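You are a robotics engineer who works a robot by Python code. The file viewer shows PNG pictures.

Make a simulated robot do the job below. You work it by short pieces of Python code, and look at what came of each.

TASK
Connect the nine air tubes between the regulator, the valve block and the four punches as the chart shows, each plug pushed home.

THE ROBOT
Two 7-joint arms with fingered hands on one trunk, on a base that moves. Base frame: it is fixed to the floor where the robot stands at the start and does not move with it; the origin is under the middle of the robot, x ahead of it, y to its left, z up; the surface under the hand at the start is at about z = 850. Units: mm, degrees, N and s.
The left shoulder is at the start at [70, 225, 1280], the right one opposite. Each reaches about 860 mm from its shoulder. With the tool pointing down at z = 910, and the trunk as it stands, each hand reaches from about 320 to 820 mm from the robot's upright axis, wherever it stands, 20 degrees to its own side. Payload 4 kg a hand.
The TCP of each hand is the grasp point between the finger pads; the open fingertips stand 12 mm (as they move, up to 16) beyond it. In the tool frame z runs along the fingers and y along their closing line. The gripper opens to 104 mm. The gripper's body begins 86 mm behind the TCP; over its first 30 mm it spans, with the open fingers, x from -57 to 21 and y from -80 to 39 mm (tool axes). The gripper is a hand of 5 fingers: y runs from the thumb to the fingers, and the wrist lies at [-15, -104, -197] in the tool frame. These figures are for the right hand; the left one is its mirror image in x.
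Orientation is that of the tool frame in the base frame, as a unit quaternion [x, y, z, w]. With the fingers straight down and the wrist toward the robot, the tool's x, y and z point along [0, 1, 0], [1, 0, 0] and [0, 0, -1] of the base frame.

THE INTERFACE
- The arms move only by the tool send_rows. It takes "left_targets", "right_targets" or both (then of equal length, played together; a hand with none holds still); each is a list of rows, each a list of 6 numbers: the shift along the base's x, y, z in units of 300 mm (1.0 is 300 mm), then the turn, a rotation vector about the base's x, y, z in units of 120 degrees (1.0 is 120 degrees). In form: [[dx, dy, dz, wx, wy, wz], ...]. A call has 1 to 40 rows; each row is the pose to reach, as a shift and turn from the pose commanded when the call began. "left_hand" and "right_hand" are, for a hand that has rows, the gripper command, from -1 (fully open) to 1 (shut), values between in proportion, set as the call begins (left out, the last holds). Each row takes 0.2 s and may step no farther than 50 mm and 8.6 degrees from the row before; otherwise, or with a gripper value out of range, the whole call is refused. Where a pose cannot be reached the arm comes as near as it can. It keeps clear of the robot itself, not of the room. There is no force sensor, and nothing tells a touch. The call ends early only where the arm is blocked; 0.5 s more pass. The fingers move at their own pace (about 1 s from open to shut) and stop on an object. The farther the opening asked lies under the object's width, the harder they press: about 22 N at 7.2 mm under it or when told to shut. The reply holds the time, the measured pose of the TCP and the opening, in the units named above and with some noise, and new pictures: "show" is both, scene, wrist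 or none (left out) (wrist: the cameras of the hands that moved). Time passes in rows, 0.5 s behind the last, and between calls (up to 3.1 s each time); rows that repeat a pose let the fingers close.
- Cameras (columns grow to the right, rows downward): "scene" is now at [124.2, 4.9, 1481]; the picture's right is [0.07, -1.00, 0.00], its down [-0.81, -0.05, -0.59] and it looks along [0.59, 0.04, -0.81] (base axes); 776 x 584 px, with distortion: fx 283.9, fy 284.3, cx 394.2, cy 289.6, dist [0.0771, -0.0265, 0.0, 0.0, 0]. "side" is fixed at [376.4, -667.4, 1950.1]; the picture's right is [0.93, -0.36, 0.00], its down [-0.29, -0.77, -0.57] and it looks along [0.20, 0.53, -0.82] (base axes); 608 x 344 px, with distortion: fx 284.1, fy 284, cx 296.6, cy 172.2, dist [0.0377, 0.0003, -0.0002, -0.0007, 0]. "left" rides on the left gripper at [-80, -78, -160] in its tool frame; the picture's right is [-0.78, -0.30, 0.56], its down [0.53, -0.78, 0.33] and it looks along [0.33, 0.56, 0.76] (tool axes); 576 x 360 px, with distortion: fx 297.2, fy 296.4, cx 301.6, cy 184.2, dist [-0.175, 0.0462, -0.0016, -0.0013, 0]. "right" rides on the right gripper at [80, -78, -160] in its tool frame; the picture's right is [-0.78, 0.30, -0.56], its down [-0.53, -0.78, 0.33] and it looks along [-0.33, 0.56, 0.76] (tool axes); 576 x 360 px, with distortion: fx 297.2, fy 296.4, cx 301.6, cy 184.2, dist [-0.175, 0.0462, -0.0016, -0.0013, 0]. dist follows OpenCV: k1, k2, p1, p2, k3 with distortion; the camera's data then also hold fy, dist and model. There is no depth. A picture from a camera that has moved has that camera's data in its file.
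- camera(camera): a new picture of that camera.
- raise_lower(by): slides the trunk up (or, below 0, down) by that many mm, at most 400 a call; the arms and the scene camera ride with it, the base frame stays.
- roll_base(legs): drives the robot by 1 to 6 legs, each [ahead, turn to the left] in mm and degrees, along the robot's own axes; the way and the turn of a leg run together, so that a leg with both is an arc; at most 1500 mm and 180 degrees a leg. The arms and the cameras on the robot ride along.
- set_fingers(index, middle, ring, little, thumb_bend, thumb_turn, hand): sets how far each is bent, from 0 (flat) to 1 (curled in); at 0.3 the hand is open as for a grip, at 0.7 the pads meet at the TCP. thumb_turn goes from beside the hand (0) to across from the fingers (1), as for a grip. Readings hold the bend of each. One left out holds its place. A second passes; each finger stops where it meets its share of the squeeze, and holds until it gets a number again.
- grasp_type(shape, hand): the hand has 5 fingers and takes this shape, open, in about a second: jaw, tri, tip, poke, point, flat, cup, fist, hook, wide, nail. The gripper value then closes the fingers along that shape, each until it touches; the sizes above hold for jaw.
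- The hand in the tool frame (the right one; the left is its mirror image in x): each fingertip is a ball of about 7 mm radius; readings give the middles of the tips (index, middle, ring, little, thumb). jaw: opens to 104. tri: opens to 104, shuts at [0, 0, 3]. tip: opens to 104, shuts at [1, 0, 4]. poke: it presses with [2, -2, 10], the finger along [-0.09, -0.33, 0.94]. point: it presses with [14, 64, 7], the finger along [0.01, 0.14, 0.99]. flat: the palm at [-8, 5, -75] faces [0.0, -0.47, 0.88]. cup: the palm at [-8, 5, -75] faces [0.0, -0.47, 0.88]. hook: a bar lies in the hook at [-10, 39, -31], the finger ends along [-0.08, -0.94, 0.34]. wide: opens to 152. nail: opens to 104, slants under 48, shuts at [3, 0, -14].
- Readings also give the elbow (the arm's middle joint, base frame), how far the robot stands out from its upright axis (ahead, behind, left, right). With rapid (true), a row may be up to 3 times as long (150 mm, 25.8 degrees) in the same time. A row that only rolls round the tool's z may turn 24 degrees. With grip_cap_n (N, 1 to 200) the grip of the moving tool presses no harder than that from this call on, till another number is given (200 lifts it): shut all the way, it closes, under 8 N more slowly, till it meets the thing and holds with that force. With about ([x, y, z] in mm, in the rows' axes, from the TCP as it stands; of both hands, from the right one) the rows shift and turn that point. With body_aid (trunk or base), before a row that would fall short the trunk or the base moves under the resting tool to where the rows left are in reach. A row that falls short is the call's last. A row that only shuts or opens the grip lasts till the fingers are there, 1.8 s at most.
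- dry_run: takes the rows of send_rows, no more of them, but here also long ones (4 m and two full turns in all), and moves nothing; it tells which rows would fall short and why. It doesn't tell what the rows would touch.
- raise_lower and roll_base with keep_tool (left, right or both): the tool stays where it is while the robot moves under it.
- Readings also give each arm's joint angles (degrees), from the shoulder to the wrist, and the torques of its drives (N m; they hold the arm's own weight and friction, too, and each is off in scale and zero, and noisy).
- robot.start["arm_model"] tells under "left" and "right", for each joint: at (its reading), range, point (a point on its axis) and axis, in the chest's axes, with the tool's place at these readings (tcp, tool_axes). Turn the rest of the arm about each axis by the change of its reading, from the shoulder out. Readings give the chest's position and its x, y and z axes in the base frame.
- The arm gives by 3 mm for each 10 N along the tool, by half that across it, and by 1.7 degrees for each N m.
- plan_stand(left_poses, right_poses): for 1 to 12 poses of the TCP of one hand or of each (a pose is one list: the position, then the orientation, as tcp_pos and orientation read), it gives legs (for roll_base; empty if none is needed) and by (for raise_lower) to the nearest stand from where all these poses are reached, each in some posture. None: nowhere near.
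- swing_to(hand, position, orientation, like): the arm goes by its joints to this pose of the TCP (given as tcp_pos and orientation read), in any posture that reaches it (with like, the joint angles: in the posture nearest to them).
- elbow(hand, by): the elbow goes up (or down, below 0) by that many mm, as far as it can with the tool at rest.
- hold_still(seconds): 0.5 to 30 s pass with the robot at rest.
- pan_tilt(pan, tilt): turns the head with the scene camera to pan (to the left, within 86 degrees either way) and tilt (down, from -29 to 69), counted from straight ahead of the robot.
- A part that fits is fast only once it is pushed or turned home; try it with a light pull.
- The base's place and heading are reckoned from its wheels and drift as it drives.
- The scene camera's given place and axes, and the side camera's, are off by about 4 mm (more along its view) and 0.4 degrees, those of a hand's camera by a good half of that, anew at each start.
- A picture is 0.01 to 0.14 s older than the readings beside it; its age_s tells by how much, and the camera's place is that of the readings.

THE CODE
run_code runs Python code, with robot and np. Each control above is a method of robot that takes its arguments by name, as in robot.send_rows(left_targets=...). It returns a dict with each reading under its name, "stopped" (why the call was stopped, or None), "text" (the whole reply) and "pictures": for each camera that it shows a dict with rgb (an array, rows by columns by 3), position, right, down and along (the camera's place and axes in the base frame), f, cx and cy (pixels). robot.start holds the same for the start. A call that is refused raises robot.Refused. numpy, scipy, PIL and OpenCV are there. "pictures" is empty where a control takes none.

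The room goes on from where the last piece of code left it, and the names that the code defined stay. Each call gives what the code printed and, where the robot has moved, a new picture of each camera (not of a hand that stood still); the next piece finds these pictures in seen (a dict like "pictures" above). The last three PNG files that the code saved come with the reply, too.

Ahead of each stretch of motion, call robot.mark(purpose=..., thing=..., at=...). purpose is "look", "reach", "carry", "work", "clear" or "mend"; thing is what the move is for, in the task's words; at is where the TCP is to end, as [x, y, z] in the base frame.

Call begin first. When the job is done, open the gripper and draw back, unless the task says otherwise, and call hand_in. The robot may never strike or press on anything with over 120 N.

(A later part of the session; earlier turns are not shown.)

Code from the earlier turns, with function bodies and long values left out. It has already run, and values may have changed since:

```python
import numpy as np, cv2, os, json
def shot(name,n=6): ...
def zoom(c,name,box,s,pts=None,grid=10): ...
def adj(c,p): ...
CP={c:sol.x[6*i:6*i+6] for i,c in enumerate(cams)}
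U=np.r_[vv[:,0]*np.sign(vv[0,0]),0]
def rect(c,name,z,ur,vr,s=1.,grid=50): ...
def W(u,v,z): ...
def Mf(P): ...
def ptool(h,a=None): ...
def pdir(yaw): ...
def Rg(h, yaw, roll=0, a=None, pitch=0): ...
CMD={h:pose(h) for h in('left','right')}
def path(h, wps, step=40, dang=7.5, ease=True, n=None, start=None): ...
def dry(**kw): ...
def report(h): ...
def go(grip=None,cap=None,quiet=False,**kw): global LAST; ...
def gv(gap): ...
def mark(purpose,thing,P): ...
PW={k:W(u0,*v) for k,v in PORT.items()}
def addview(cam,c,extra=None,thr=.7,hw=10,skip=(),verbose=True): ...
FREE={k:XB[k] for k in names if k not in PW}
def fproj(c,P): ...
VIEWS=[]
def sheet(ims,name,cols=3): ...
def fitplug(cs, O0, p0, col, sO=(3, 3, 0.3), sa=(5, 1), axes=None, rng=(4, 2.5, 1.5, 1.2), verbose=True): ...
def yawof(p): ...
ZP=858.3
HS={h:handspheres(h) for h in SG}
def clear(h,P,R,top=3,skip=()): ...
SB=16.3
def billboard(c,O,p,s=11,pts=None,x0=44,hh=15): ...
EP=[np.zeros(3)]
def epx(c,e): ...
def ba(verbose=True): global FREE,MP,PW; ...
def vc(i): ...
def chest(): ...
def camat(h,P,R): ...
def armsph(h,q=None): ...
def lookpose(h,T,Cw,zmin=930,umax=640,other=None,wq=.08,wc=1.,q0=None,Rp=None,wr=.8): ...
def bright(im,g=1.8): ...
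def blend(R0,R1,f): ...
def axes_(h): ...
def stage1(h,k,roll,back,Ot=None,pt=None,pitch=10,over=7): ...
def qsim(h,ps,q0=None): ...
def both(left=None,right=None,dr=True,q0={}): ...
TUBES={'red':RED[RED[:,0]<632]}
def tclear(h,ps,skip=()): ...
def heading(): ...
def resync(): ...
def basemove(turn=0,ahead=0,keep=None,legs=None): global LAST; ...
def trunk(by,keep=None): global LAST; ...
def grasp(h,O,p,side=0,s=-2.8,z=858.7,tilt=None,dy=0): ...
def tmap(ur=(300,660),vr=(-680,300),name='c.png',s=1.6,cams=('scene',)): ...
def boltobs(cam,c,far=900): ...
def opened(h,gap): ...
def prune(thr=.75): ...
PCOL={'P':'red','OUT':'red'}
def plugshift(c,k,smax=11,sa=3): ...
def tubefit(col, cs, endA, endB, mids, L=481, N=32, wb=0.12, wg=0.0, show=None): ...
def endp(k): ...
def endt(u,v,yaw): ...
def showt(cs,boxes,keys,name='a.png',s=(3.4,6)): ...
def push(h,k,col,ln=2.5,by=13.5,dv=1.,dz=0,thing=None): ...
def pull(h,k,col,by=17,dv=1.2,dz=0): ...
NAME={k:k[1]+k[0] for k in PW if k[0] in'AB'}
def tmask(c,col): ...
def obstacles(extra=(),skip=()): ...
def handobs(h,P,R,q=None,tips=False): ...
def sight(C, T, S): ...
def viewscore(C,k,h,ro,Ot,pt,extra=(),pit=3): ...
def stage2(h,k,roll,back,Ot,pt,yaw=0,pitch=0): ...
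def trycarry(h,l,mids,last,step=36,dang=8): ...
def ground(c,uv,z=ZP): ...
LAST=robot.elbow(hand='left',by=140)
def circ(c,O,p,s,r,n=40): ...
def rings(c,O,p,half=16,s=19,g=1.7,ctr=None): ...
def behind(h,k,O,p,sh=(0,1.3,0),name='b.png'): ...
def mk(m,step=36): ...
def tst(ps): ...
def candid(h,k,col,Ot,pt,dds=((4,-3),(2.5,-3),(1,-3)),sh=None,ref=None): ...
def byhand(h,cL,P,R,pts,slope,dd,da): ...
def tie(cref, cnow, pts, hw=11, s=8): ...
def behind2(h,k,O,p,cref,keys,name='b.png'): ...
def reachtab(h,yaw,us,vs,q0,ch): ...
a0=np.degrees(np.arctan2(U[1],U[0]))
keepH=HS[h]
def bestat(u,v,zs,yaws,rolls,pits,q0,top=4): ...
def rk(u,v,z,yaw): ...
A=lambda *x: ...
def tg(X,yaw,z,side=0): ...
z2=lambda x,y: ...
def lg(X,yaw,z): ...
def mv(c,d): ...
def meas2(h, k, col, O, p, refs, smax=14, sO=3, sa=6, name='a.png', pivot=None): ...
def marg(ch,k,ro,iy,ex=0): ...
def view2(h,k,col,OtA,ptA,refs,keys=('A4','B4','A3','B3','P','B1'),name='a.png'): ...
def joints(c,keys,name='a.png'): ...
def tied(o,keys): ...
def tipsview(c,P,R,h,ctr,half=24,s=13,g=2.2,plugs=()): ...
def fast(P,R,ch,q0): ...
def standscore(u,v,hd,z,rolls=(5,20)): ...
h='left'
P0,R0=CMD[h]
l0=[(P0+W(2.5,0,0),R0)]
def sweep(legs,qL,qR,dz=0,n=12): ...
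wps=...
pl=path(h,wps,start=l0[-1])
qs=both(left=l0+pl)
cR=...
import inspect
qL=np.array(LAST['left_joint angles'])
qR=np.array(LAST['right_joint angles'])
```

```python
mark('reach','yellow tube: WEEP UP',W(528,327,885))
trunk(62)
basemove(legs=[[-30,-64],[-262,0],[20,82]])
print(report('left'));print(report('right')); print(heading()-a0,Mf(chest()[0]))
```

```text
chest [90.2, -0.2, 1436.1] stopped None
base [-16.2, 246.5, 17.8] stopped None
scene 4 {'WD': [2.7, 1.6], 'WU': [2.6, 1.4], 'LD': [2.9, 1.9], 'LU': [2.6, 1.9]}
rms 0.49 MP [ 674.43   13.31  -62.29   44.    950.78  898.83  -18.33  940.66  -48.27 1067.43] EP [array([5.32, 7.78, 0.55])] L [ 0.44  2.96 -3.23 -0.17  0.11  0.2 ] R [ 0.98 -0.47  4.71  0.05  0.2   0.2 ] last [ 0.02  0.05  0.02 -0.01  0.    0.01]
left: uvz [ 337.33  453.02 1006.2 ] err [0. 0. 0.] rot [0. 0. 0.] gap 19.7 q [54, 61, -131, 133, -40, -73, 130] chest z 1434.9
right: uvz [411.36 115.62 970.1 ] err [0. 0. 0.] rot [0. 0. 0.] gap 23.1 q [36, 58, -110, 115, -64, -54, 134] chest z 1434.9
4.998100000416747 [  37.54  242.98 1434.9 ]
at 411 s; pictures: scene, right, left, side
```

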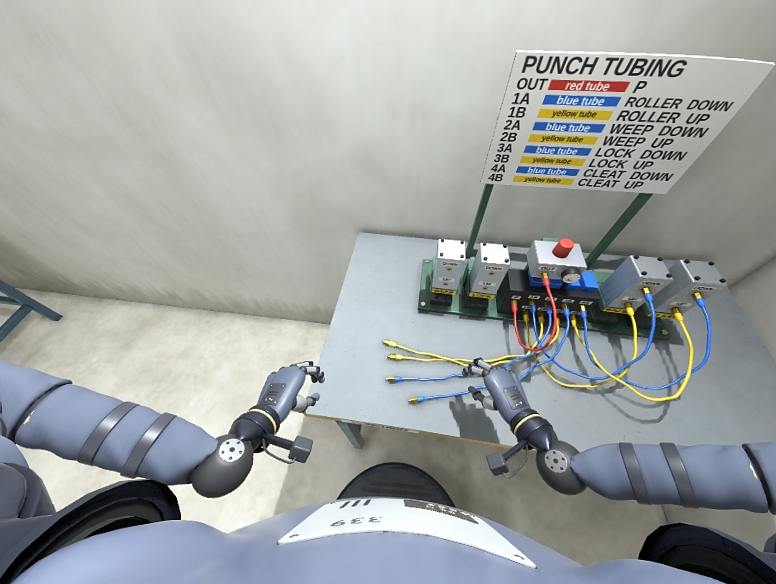

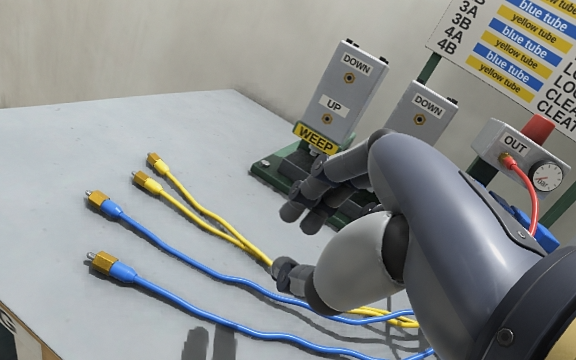

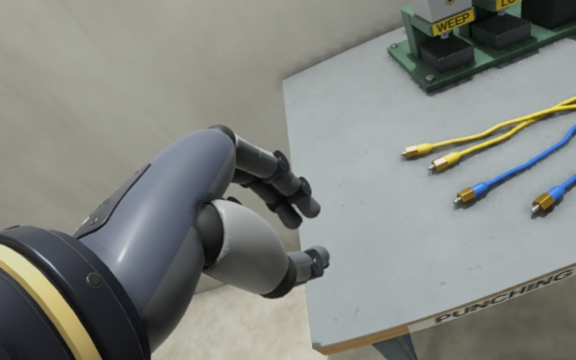

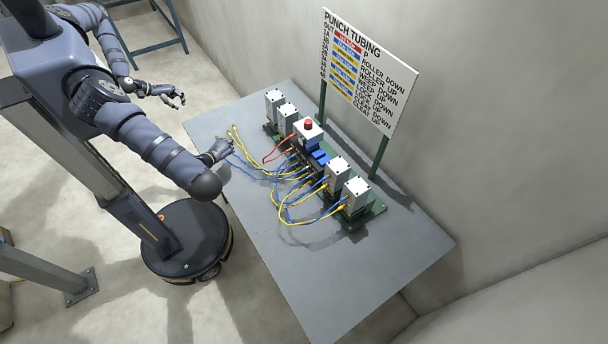

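```python
cS=shot('scene',12); o=boltobs('scene',cS); print(o)
print(list(FREE.keys()))
```

```text
{'lFL': array([484.94, 258.3 ]), 'lFR': array([506.38, 260.35]), 'wFL': array([441.04, 254.14]), 'wFR': array([461.68, 256.03])}
['cBL', 'cBR', 'cFL', 'cFR', 'knob', 'lBL', 'lBR', 'lFL', 'lFR', 'pFR', 'rBL', 'rBR', 'rFL', 'rFR', 'wBR', 'wFL', 'wFR']
at 411 s; pictures: none, as the robot has not moved
```

```python
iS=addview('scene',cS,extra=o,hw=4)
iR=addview('right',shot('right',10),hw=8)
ba(True)
for i in (iS,iR): print({k:e.round(2).tolist() for k,e in VIEWS[i]['e'].items()})
cs=vc(iS); cr=vc(iR)
def dots(c,b,sc,pts):
    im=np.ascontiguousarray(bright(zoom(c,None,b,sc,grid=0),1.1))
    for q in fproj(c,np.array(pts)): cv2.circle(im,(int((q[0]-b[0]+.5)*sc),int((q[1]-b[1]+.5)*sc)),2,(255,0,255),-1)
    return im
pts=list(PW.values())+list(FREE.values())
sheet([dots(cs,(420,225,740,345),5.5,pts)],'a.png')
sheet([dots(cr,(280,20,576,190),5,pts)],'b.png')
print({k:Mf(PW[k]).round(1).tolist() for k in('WD','WU','LD','LU')},a0)
```

```text
scene 8 {'WD': [-0.0, 0.2], 'WU': [0.2, -0.1], 'LD': [0.1, 0.1], 'LU': [-0.1, 0.1]}
right 3 {'WD': [-0.1, 0.3], 'WU': [-0.1, 0.4], 'LD': [0.1, 0.4]}
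rms 0.49 MP [ 675.05   13.37  -62.83   44.    950.83  898.88  -18.88  940.72  -48.82 1067.49] EP [array([6.05, 8.01, 0.61])] L [ 0.43  2.98 -3.27 -0.17  0.11  0.2 ] R [ 0.97 -0.47  4.65  0.04  0.2   0.2 ] last [-0.05  0.15 -0.03 -0.02 -0.01  0.  ]
{'WD': [-0.04, 0.1], 'WU': [0.13, -0.1], 'LD': [0.0, 0.02], 'LU': [-0.13, 0.06], 'lFL': [0.07, -0.05], 'lFR': [0.02, -0.07], 'wFL': [0.16, -0.21], 'wFR': [-0.12, -0.14]}
{'WD': [-0.08, -0.04], 'WU': [-0.02, 0.04], 'LD': [0.08, 0.05]}
{'WD': [674.9, 183.2, 1050.5], 'WU': [674.9, 183.2, 985.6], 'LD': [674.9, 73.2, 1050.5], 'LU': [674.9, 73.2, 985.6]} 12.75377474212175
at 411 s; pictures: a.png, b.png
```

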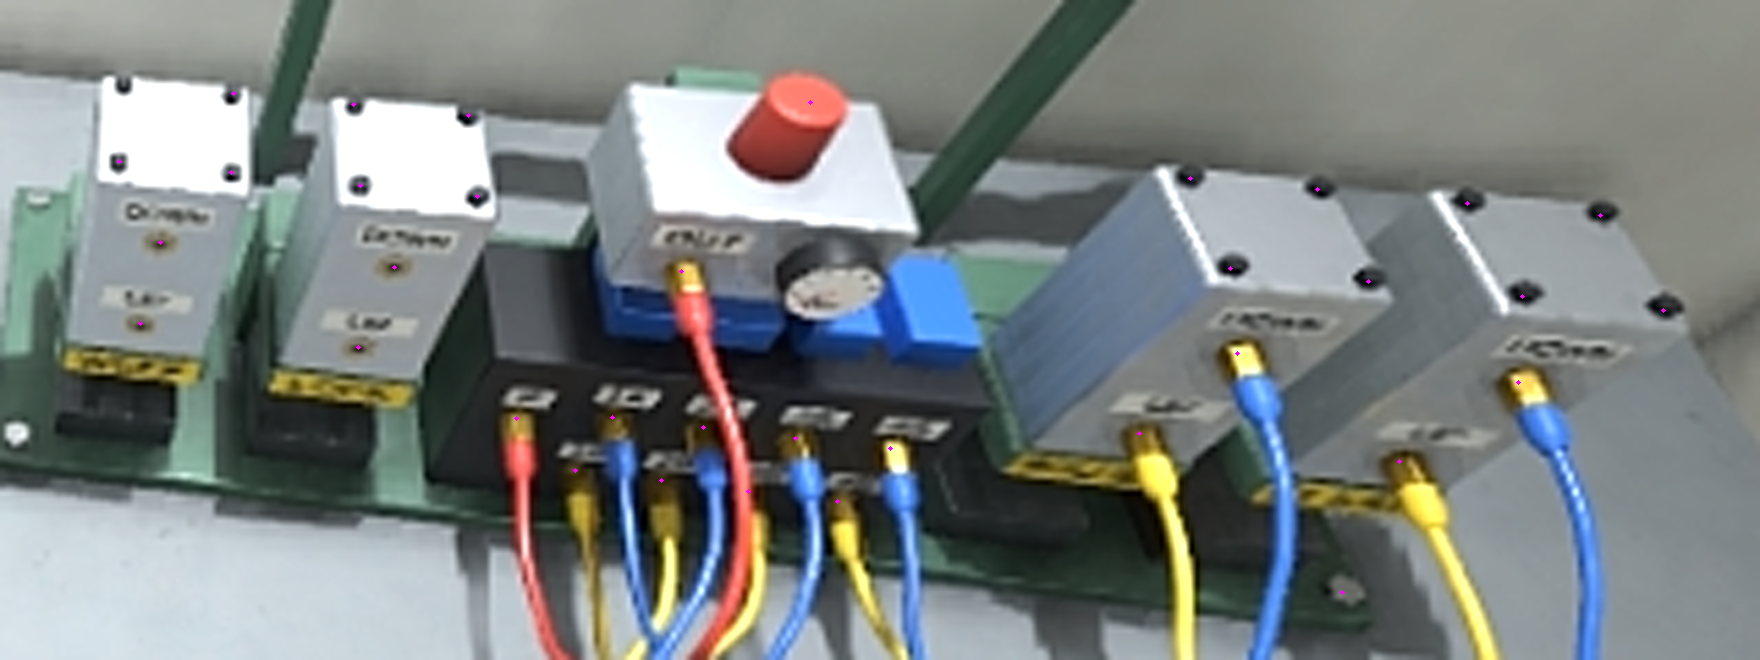

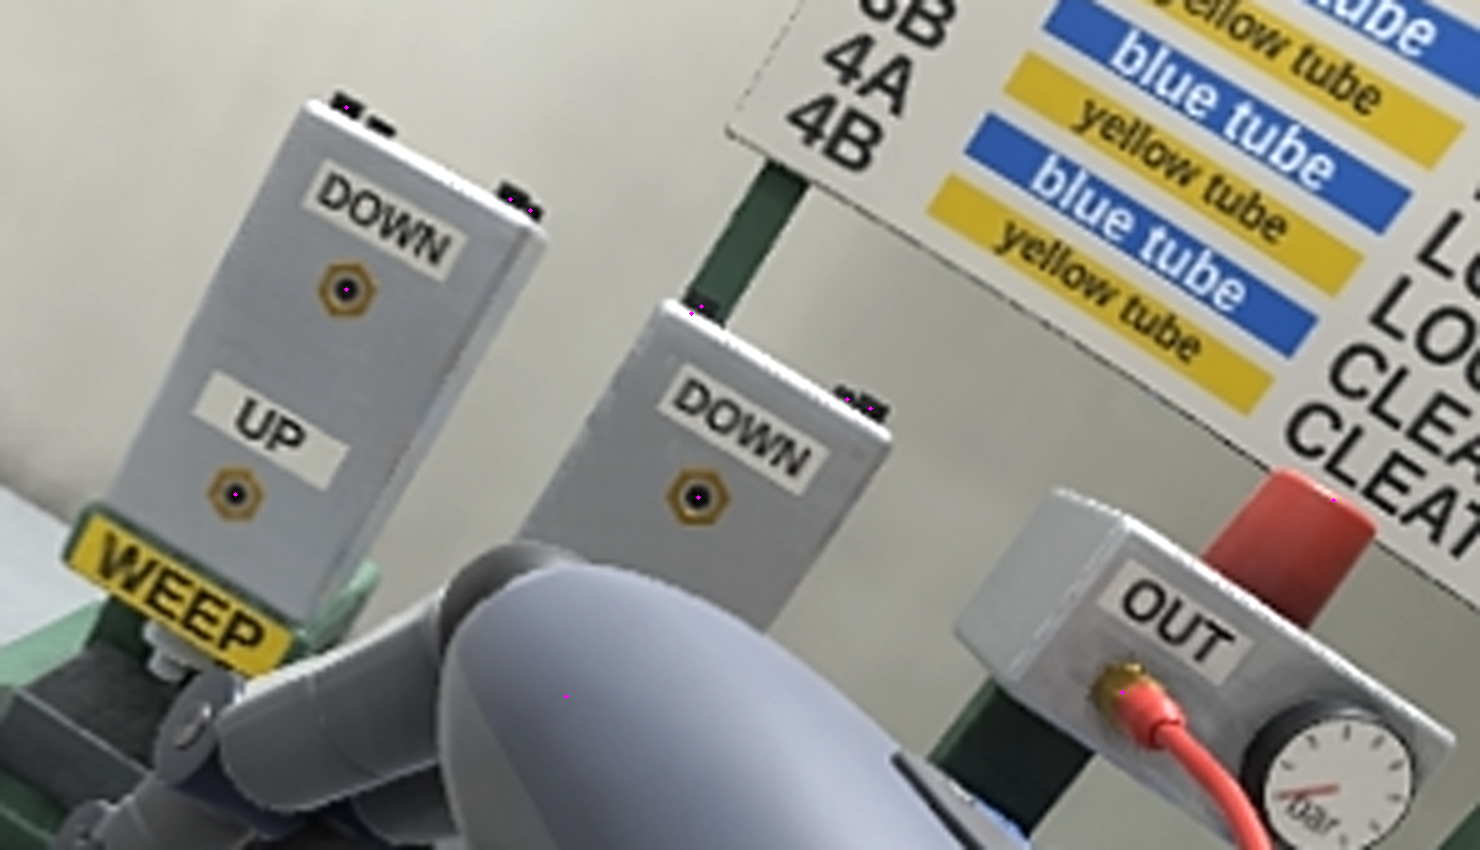

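```python
cS=adj(shot('scene',12),CP['scene']); cR=adj(shot('right',8),CP['right']); cL=adj(shot('left',8),CP['left']); cD=adj(shot('side',12),CP['side'])
sheet([bright(rect(cS,None,ZP,(300,680),(-250,400),2.6,50),1.2)],'a.png',1)
sheet([bright(rect(cR,None,ZP,(330,600),(0,400),2.2,50),1.2),bright(rect(cL,None,ZP,(330,600),(0,400),2.2,50),1.2)],'b.png',2)
print({k:(np.round(v[0]).tolist(),np.round(v[-1]).tolist()) for k,v in TUBES.items()})
```

```text
{'red': ([502.0, -54.0, 997.0], [631.0, -15.0, 940.0]), 'y3': ([632.0, -63.0, 899.0], [631.0, -287.0, 986.0]), 'bb': ([631.0, -287.0, 1050.0], [632.0, -63.0, 951.0]), 'y4': ([632.0, -195.0, 899.0], [631.0, -397.0, 986.0]), 'ba': ([631.0, -397.0, 1050.0], [632.0, -195.0, 951.0]), 'y2': ([632.0, -151.0, 899.0], [485.0, 286.0, 858.0]), 'y1': ([632.0, -107.0, 899.0], [524.0, 305.0, 858.0]), 'bc': ([631.0, -107.0, 951.0], [430.0, 269.0, 858.0]), 'bd': ([631.0, -151.0, 951.0], [382.0, 204.0, 858.0])}
at 411 s; pictures: a.png, b.png
```

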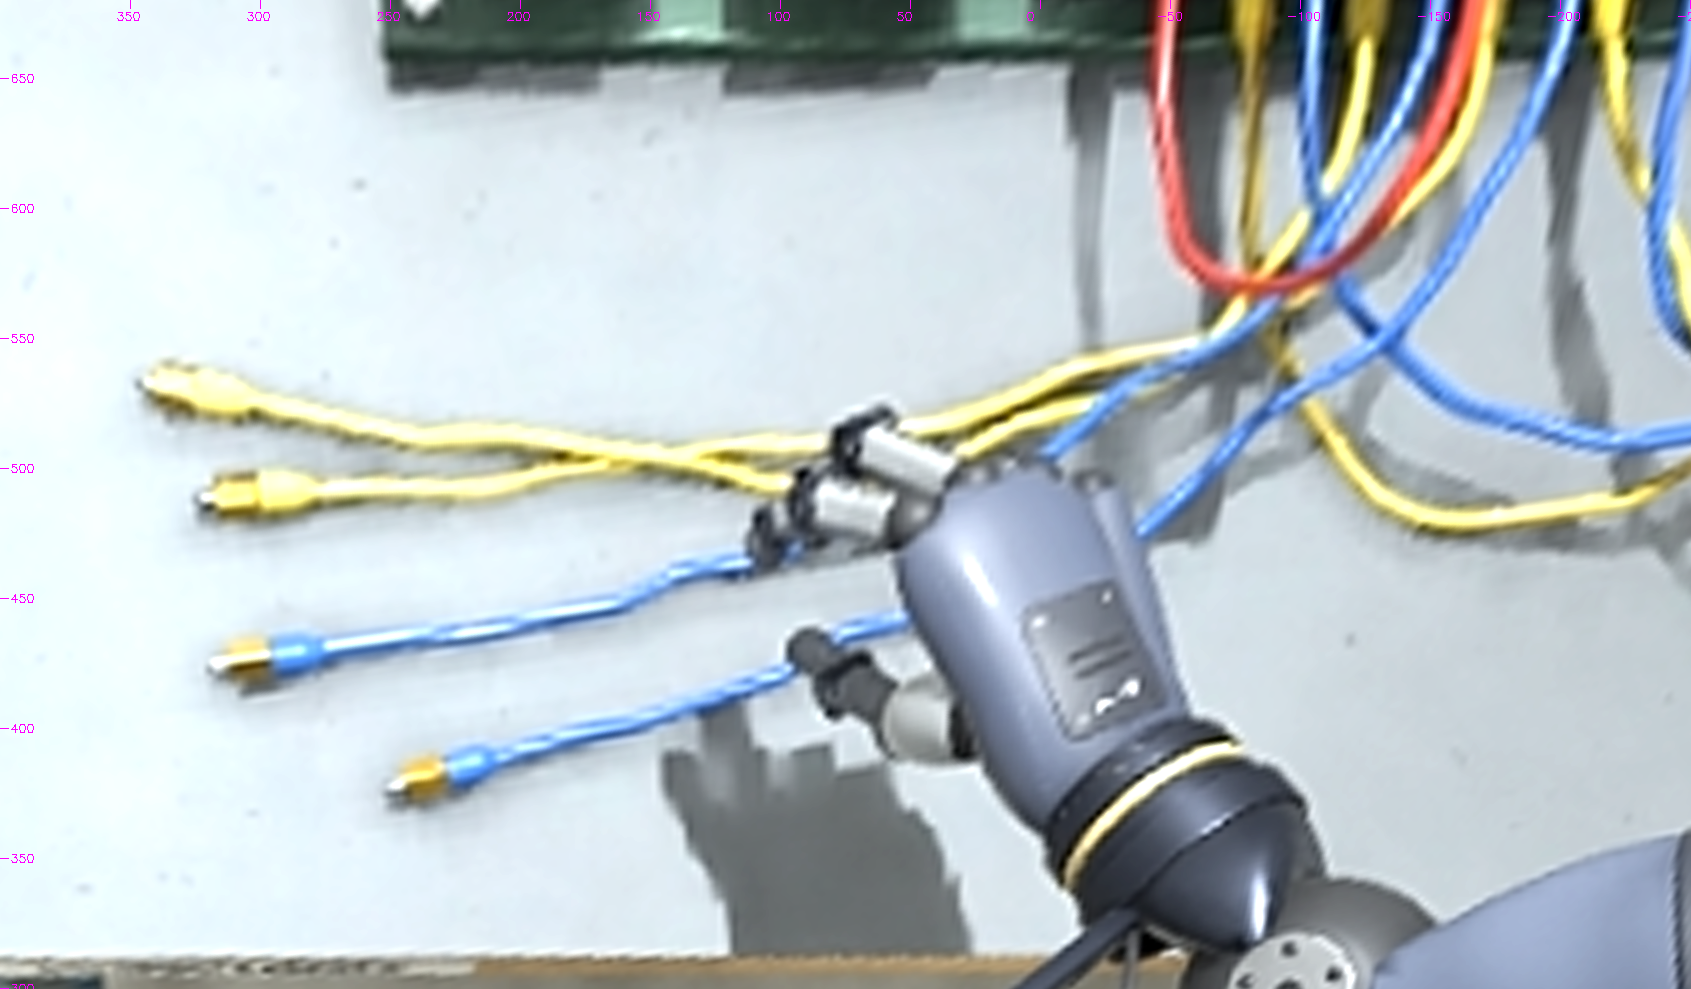

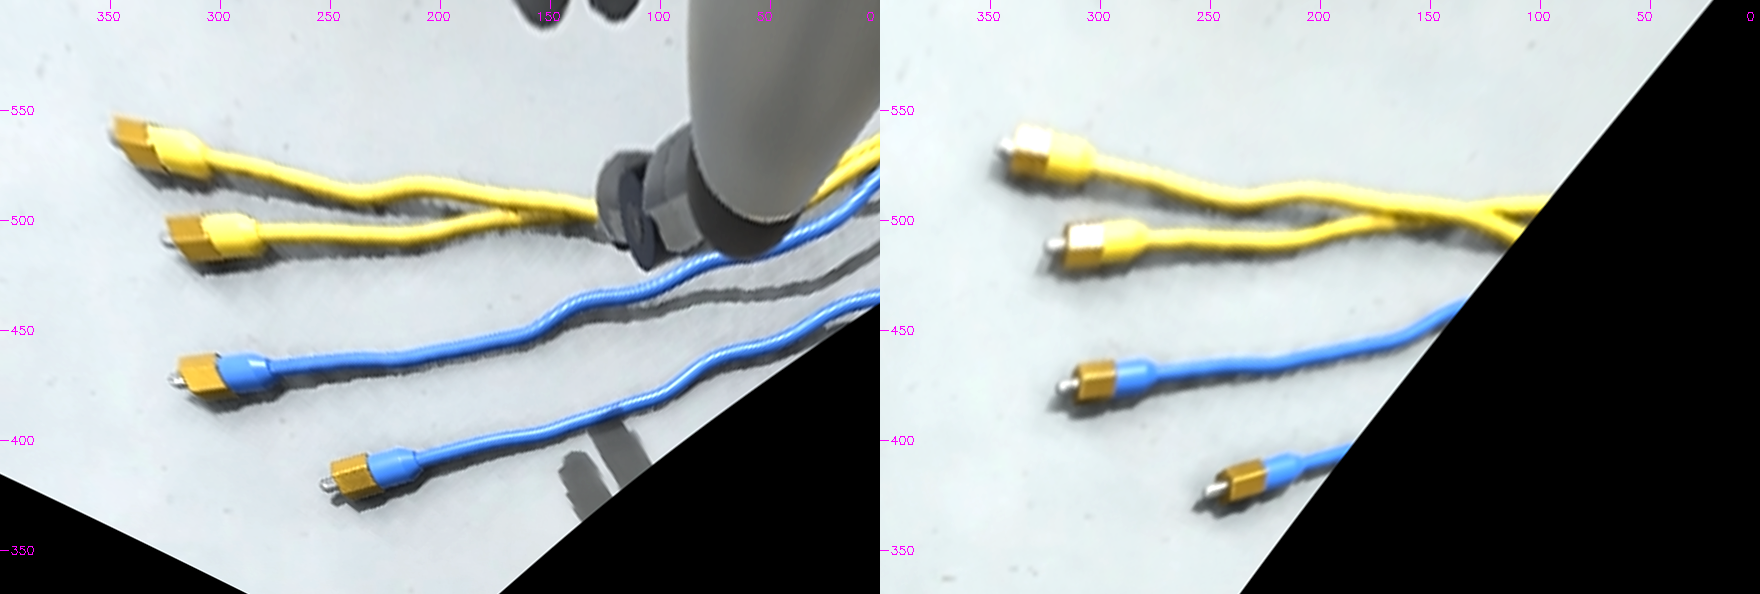

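```python
cS=adj(shot('scene',24),CP['scene']); cD=adj(shot('side',24),CP['side'])
sheet([bright(zoom(cS,None,(470,290,610,400),12,grid=0),1.1)],'a.png')
sheet([bright(zoom(cD,None,(220,115,330,200),14,grid=0),1.1)],'b.png')
```

```text
at 411 s; pictures: a.png, b.png
```

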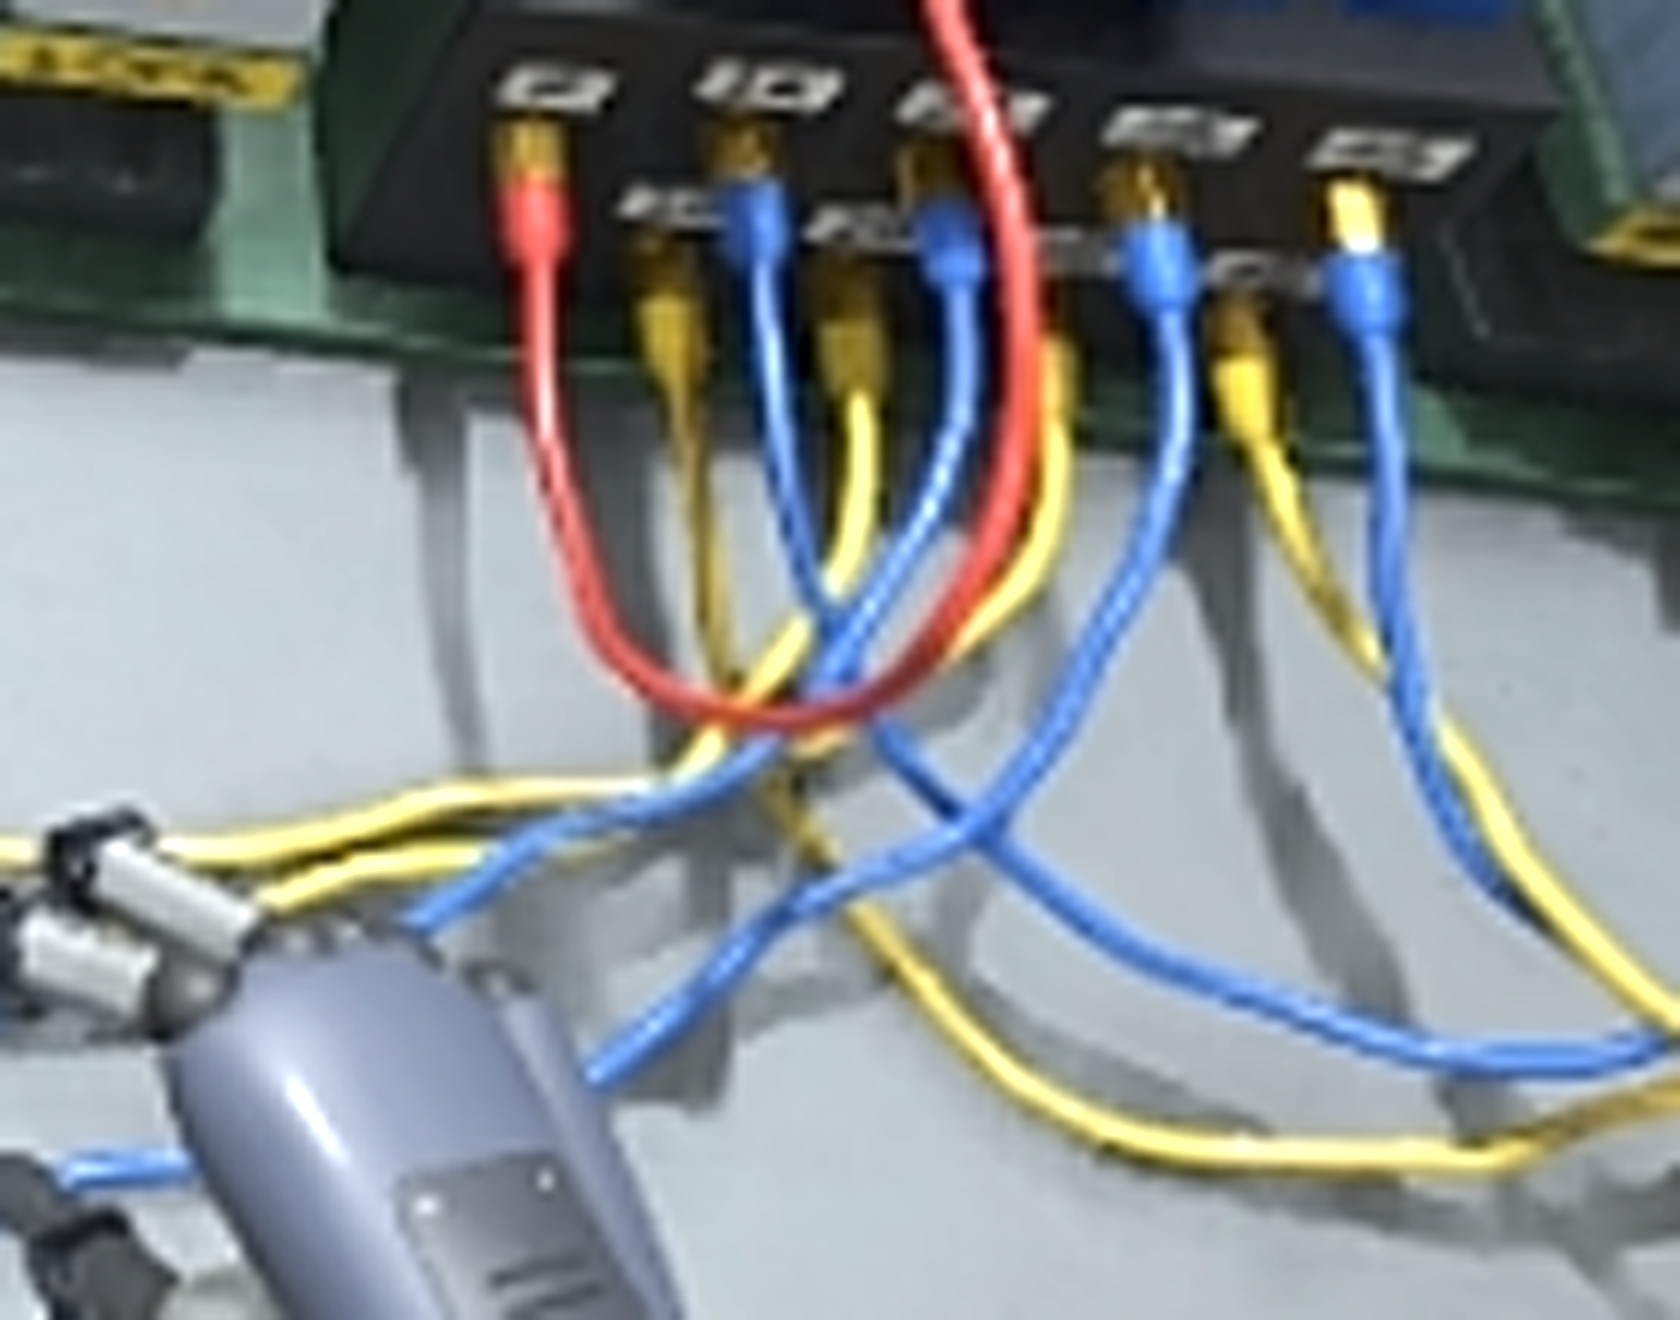

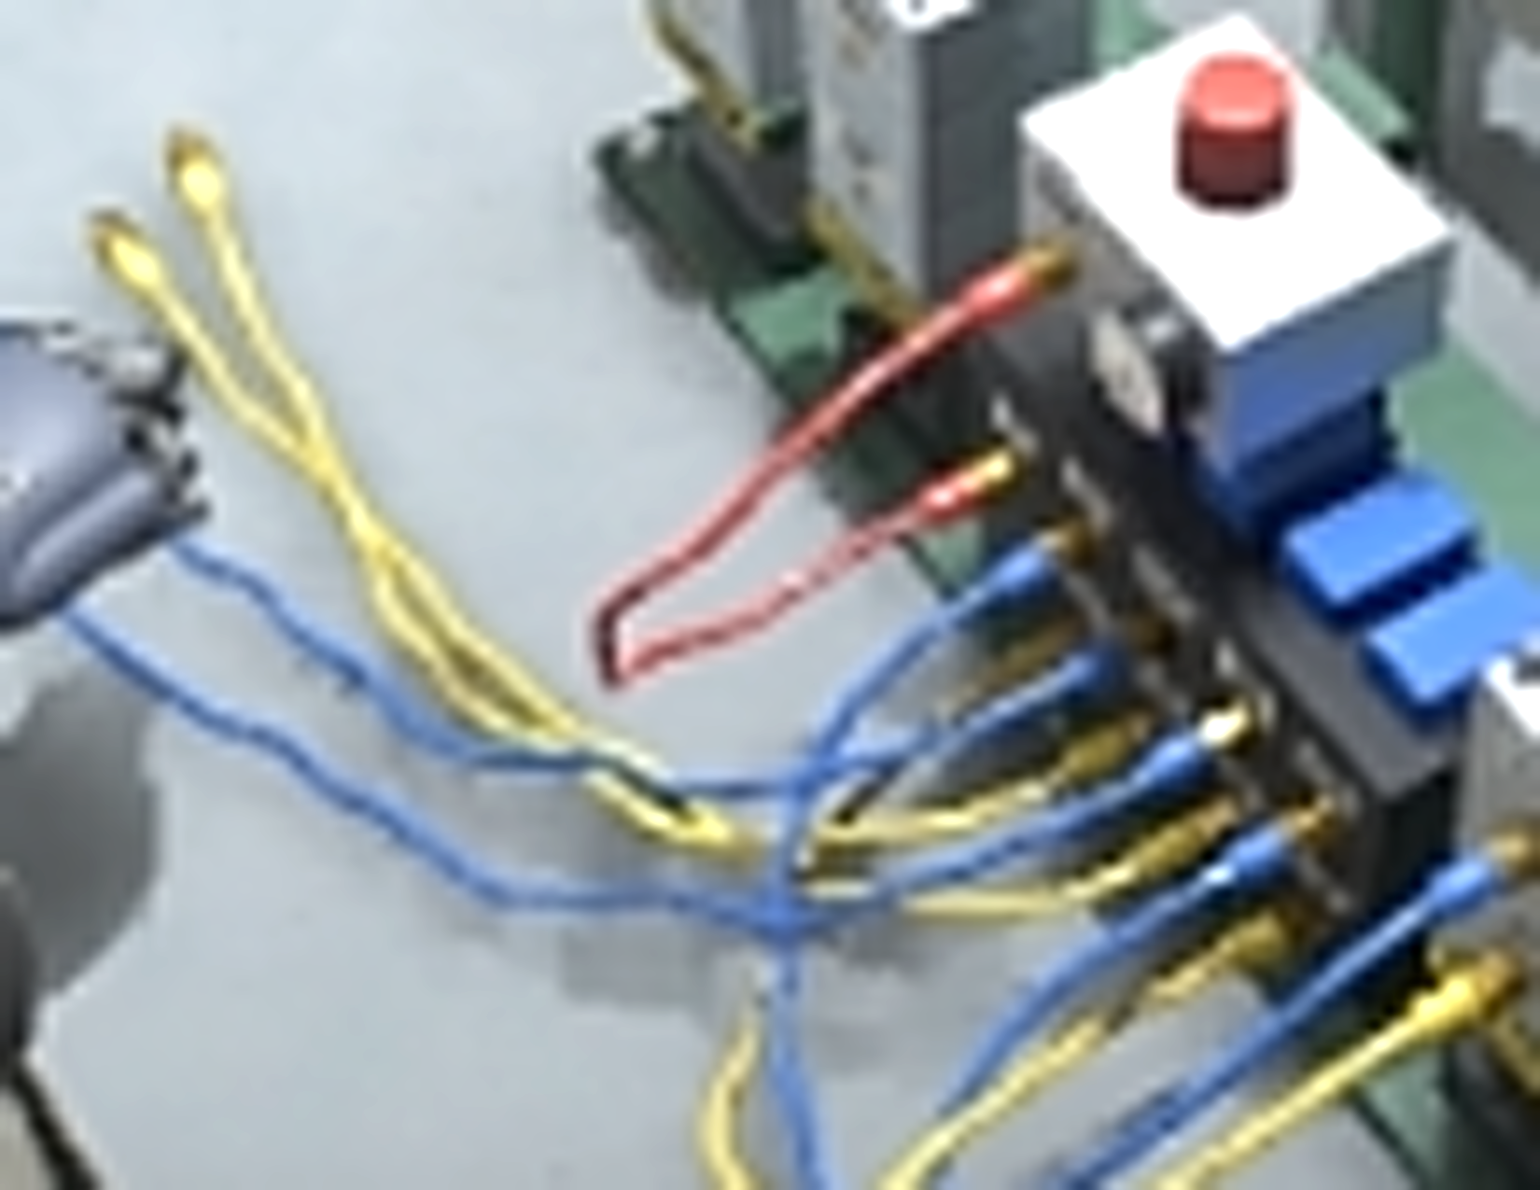

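```python
PL={}
for key,u,v,yaw,col in(('y1',532,323,80,'yellow'),('y2',491,299,93,'yellow'),('bc',428,294,96,'blue'),('bd',382,228,103,'blue')):
    O,p=fitplug([cS,cR,cL],W(u,v,ZP),pdir(yaw),col,sO=(3,3,.3),rng=(5,3,1.5,1.2),verbose=False); PL[key]=(O,p); print(key,Mf(O),yawof(p))
sheet([billboard(c,*PL[k],s=6,x0=36) for k in PL for c in(cS,cR,cL)],'a.png',3)
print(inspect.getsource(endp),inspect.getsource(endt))
print({k:(np.round(v[::10]).astype(int).tolist()) for k,v in TUBES.items() if k in PL})
```

```text
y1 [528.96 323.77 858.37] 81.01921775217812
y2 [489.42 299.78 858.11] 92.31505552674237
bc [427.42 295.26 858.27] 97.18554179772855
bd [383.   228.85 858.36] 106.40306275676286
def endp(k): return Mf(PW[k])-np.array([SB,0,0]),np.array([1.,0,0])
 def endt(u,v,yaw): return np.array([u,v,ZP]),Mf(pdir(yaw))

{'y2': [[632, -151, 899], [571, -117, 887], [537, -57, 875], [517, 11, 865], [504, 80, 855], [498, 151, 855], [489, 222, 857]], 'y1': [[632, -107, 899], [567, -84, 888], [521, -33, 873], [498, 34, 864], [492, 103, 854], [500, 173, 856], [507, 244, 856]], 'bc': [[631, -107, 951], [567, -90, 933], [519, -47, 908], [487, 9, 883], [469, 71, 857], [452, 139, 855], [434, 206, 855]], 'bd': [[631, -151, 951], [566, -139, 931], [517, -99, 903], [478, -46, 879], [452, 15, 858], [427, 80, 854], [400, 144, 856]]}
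at 411 s; pictures: a.png
```

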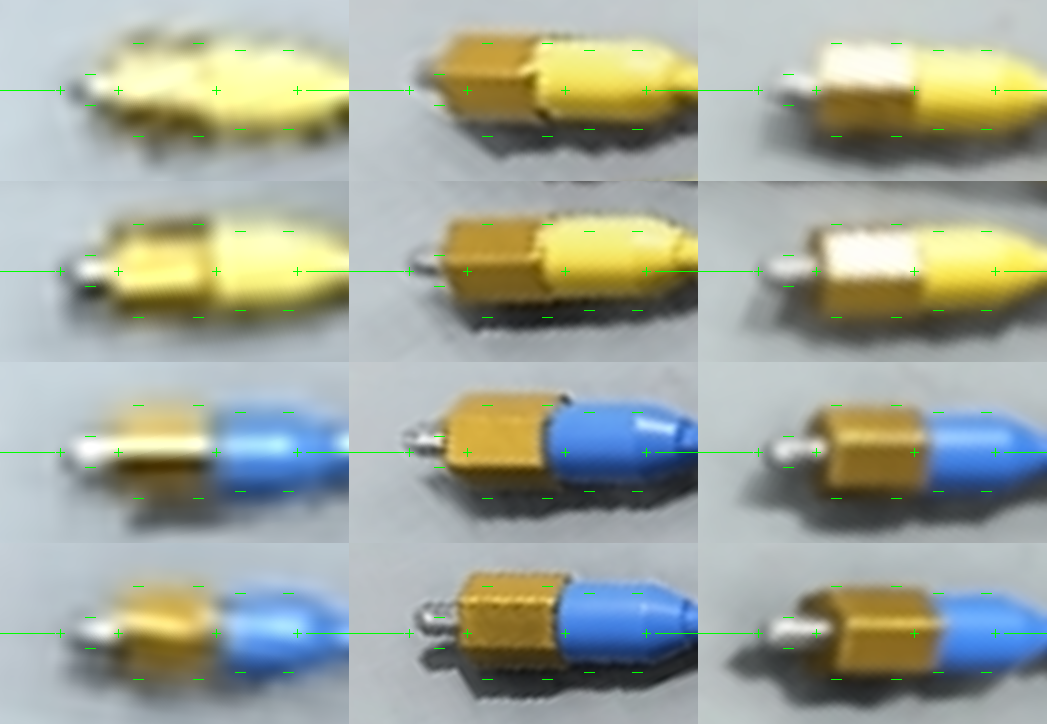

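```python
for k_ in TUBES: TUBES[k_]=TUBES[k_]+np.array([6,0,0])
for key,k_,col in(('y1','B2','yellow'),('y2','B3','yellow'),('bc','A2','blue'),('bd','A3','blue')):
    O,p=PL[key]; old=TUBES[key]; TUBES[key]=tubefit(col,[cS,cR],endp(k_),(Mf(O),Mf(p)),[old[i] for i in(10,20,30,40,50,60)])
    print(key,np.round(TUBES[key][::10]).astype(int).tolist())
showt([cS,cR],[(370,280,630,420),(60,130,440,360)],list(PL),s=(3.8,2.2))
```

```text
y1 [[638, -107, 899], [577, -86, 876], [539, -31, 858], [514, 34, 862], [503, 103, 865], [501, 173, 866], [509, 242, 861]]
y2 [[638, -151, 899], [584, -115, 877], [554, -55, 856], [524, 8, 858], [507, 76, 860], [501, 146, 860], [492, 216, 859]]
bc [[638, -107, 951], [572, -88, 936], [524, -44, 910], [490, 11, 884], [469, 75, 869], [453, 144, 863], [434, 211, 861]]
bd [[638, -151, 951], [572, -136, 931], [522, -99, 900], [482, -46, 877], [451, 15, 869], [429, 82, 860], [404, 147, 858]]
at 411 s; pictures: a.png
```

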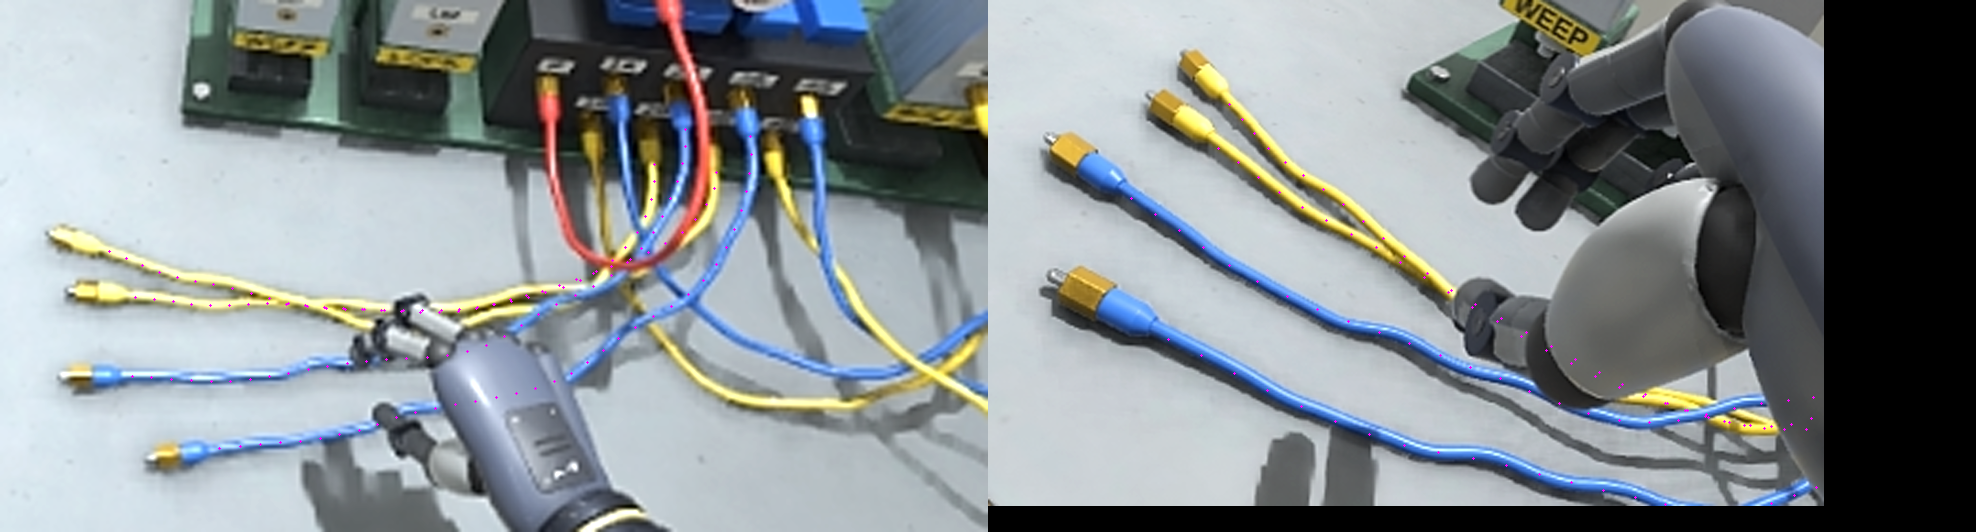

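```python
h='right'; k='WU'; col='yellow'
PCOL.update(WU='yellow',LU='yellow',WD='blue',LD='blue')
print(NAME)
O,p=PL['y1']; Gh=grasp(h,O,p,side=-.5,s=-4.6,z=885)
psR=path(h,[(W(490,250,935),blend(CMD[h][1],Gh[1],.7)),Gh],step=45)
qs=both(right=psR); print(tclear(h,psR))
# spheres of the right arm for all picks and inserts
SS=[]
qq=qs['right'][-1]
ax=axes_(h); Ot0=np.array([5.5,-1,3.8])@ax; pt0=np.array(ptool(h))
for key in PL:
    G=grasp(h,*PL[key],z=861); q,_=qsim(h,path(h,[G],start=Gh),qq); SS.append(armsph(h,q[-1]))
for k_ in('WU','WD','LU','LD'):
    G=stage1(h,k_,15,0,Ot0,pt0,0); q,ms=qsim(h,path(h,[G],start=Gh),qq); SS.append(armsph(h,q[-1])); SS.append(armsph(h,q[len(q)//2])); print(k_,q[-1].round(),min(ms))
SS=np.vstack(SS)
for Cw in((520,520,1085),(560,470,1060),(600,450,1060),(500,450,1100)):
    r=lookpose('left',W(664,130,1015),W(*Cw),zmin=900,umax=700,other=SS,wr=.2)
```

```text
{'A1': '1A', 'B1': '1B', 'A2': '2A', 'B2': '2B', 'A3': '3A', 'B3': '3B', 'A4': '4A', 'B4': '4B', 'WD': 'WEEP DOWN', 'WU': 'WEEP UP', 'LD': 'LOCK DOWN', 'LU': 'LOCK UP'}
right 8 margin 26 end q [ 44   7 -94  73   6 -69 106] clear (113.1, 'plate', 21)
arms apart 80 at 6
['every row is in reach']
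{'red': (134, 0), 'y3': (238, 0), 'bb': (222, 0), 'y4': (309, 0), 'ba': (306, 0), 'y2': (40, 6), 'y1': (19, 7), 'bc': (73, 4), 'bd': (92, 1)}
WU [ 54.   9. -67.  60.  34. -98. 142.] 16.75415091206068
WD [ 70.  15. -87.  68.  57. -98. 152.] 16.075934989293515
LU [ 49.  24. -61.  71.  32. -97. 135.] 17.631732235993283
LD [ 65.  31. -79.  79.  52. -98. 144.] 16.50164201900955
look q [ 46.  32. -87.  46.  -6.  38. 114.] tcp [598.22 428.9  931.13] cam [ 519.47  519.69 1085.79] px [[493.68  66.61]] z [-0.1  -0.76 -0.65] y [ 0.96 -0.23  0.13] pen [0. 0. 0. 0.] turn 46.75925351660986
look q [ 47.  17. -89.  25.  -3.  46. 118.] tcp [622.29 366.5  915.83] cam [ 553.92  469.29 1067.9 ] px [[495.38  79.77]] z [-0.14 -0.8  -0.58] y [ 0.97 -0.23  0.08] pen [0.3  0.   0.56 0.  ] turn 50.95271647607373
look q [ 44.  11. -85.  25.  15.  37. 136.] tcp [666.88 318.07 942.73] cam [ 597.51  451.18 1068.57] px [[495.56 265.96]] z [ 0.11 -0.98 -0.19] y [ 0.96  0.15 -0.25] pen [1.8  0.   0.55 0.  ] turn 75.57216074530871
look q [ 42.  36. -80.  66. -18.  14. 120.] tcp [596.79 383.39 944.04] cam [ 499.72  449.73 1100.69] px [[493.64  66.58]] z [ 0.02 -0.69 -0.72] y [ 0.97 -0.15  0.18] pen [0. 0. 0. 0.] turn 39.91926969231945
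at 411 s; pictures: scene, side
```

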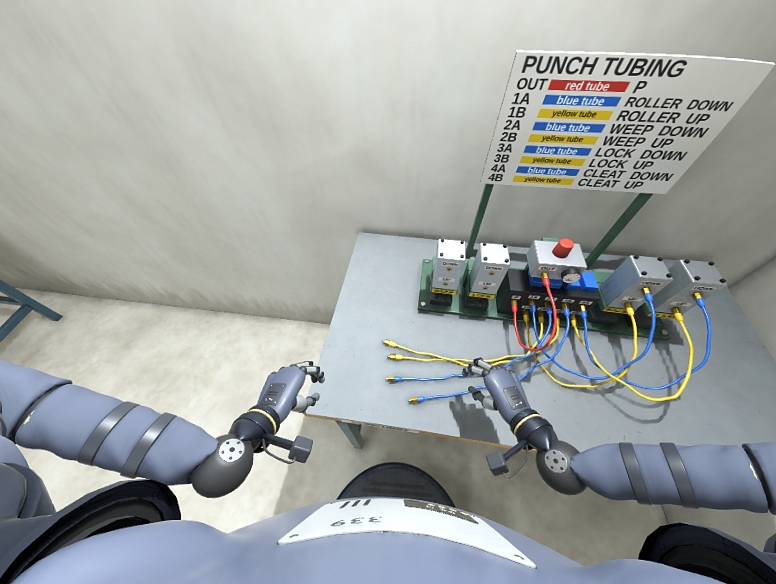

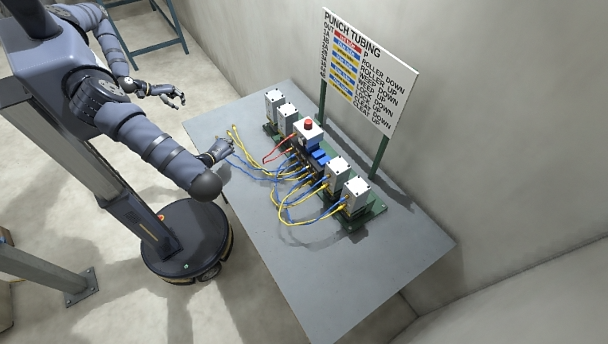

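```python
def vis(Cw,k_,roll=15,dep=-11):
    P,R=stage1('right',k_,roll,-dep,Ot0,pt0,2); S=np.c_[P+HS['right'][:,:3]@R.T,HS['right'][:,3]]; O=P+R@Ot0; p=R@pt0; out=''
    for s in range(-20,27,2):
        X=O+p*s; d=Cw-X; L=np.linalg.norm(d); d/=L; t=np.clip((S[:,:3]-X)@d,0,L); dd=np.linalg.norm(X+t[:,None]*d-S[:,:3],axis=1)-S[:,3]
        out+='#' if dd[t>3].min()<0 else ('|' if s==0 else '.')
    return out
for Cw in((520,520,1085),(560,500,1060),(590,500,1060),(600,480,1100),(590,500,1000),(620,480,1060)):
    print(Cw,[vis(W(*Cw),k_) for k_ in('WU','LU','LD','WD')])
```

```text
(520, 520, 1085) ['.....##########.........', '.....#########..........', '.....#########..........', '......#########.........']
(560, 500, 1060) ['.....#########..........', '....##########..........', '.....########...........', '.....#########..........']
(590, 500, 1060) ['....##########..........', '....#########...........', '....#########...........', '.....########...........']
(600, 480, 1100) ['....#########...........', '....#########...........', '....#########...........', '....#########...........']
(590, 500, 1000) ['.....########...........', '....#########...........', '.....#######............', '.....#######............']
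(620, 480, 1060) ['...##########...........', '....#########...........', '....########............', '....########............']
at 411 s; pictures: none, as the robot has not moved
```

```python
PLk,RLk,qLk=lookpose('left',W(664,130,1015),W(545,490,1075),zmin=905,umax=700,other=SS,wr=.25)
psL=path('left',[(W(470,455,985),blend(CMD['left'][1],RLk,.55)),(PLk,RLk)],step=45,dang=8)
psR=path(h,[(W(490,250,935),blend(CMD[h][1],Gh[1],.7)),Gh],step=45,n=len(psL))
qs=both(left=psL,right=psR); print(np.round(qs['left']).astype(int))
print(min(v[0] for v in tclear('left',psL).values()))
SL=armsph('left',qs['left'][-1]); print((np.linalg.norm(SL[:,None,:3]-SS[None,:,:3],axis=2)-SL[:,None,3]-SS[None,:,3]).min())
c=camat('left',PLk,RLk); print({k_:fproj(c,PW[k_][None]).round().tolist() for k_ in('WU','WD','LU','LD')},{k_:fproj(c,PL[k_][0][None]).round().tolist() for k_ in PL})
```

```text
look q [ 48.  23. -89.  33.  -5.  43. 114.] tcp [620.27 395.06 922.6 ] cam [ 544.02  489.57 1076.28] px [[493.75  66.57]] z [-0.12 -0.76 -0.64] y [ 0.96 -0.26  0.14] pen [0. 0. 0. 0.] turn 47.83390008424374
left 9 margin 14 end q [ 41  21 -60  33 -38  46 124] clear (140.7, 'plate', 24)
right 9 margin 26 end q [ 44   7 -94  73   6 -69 106] clear (113.1, 'plate', 21)
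arms apart 72 at 8
['every row is in reach']
[[  57   63 -129  130  -39  -62  132]
 [  62   65 -127  123  -39  -45  139]
 [  63   64 -123  114  -44  -30  149]
 [  48   62  -99  103  -52  -12  155]
 [  35   55  -77   92  -49    4  148]
 [  33   46  -68   78  -45   17  141]
 [  35   36  -64   62  -41   29  134]
 [  38   26  -61   44  -39   40  128]
 [  41   21  -60   33  -38   46  124]]
128
72.79320747603894
{'WU': [[451.0, 88.0]], 'WD': [[482.0, 27.0]], 'LU': [[491.0, 83.0]], 'LD': [[519.0, 35.0]]} {'y1': [[424.0, 333.0]], 'y2': [[473.0, 354.0]], 'bc': [[541.0, 421.0]], 'bd': [[636.0, 428.0]]}
at 411 s; pictures: scene, side
```

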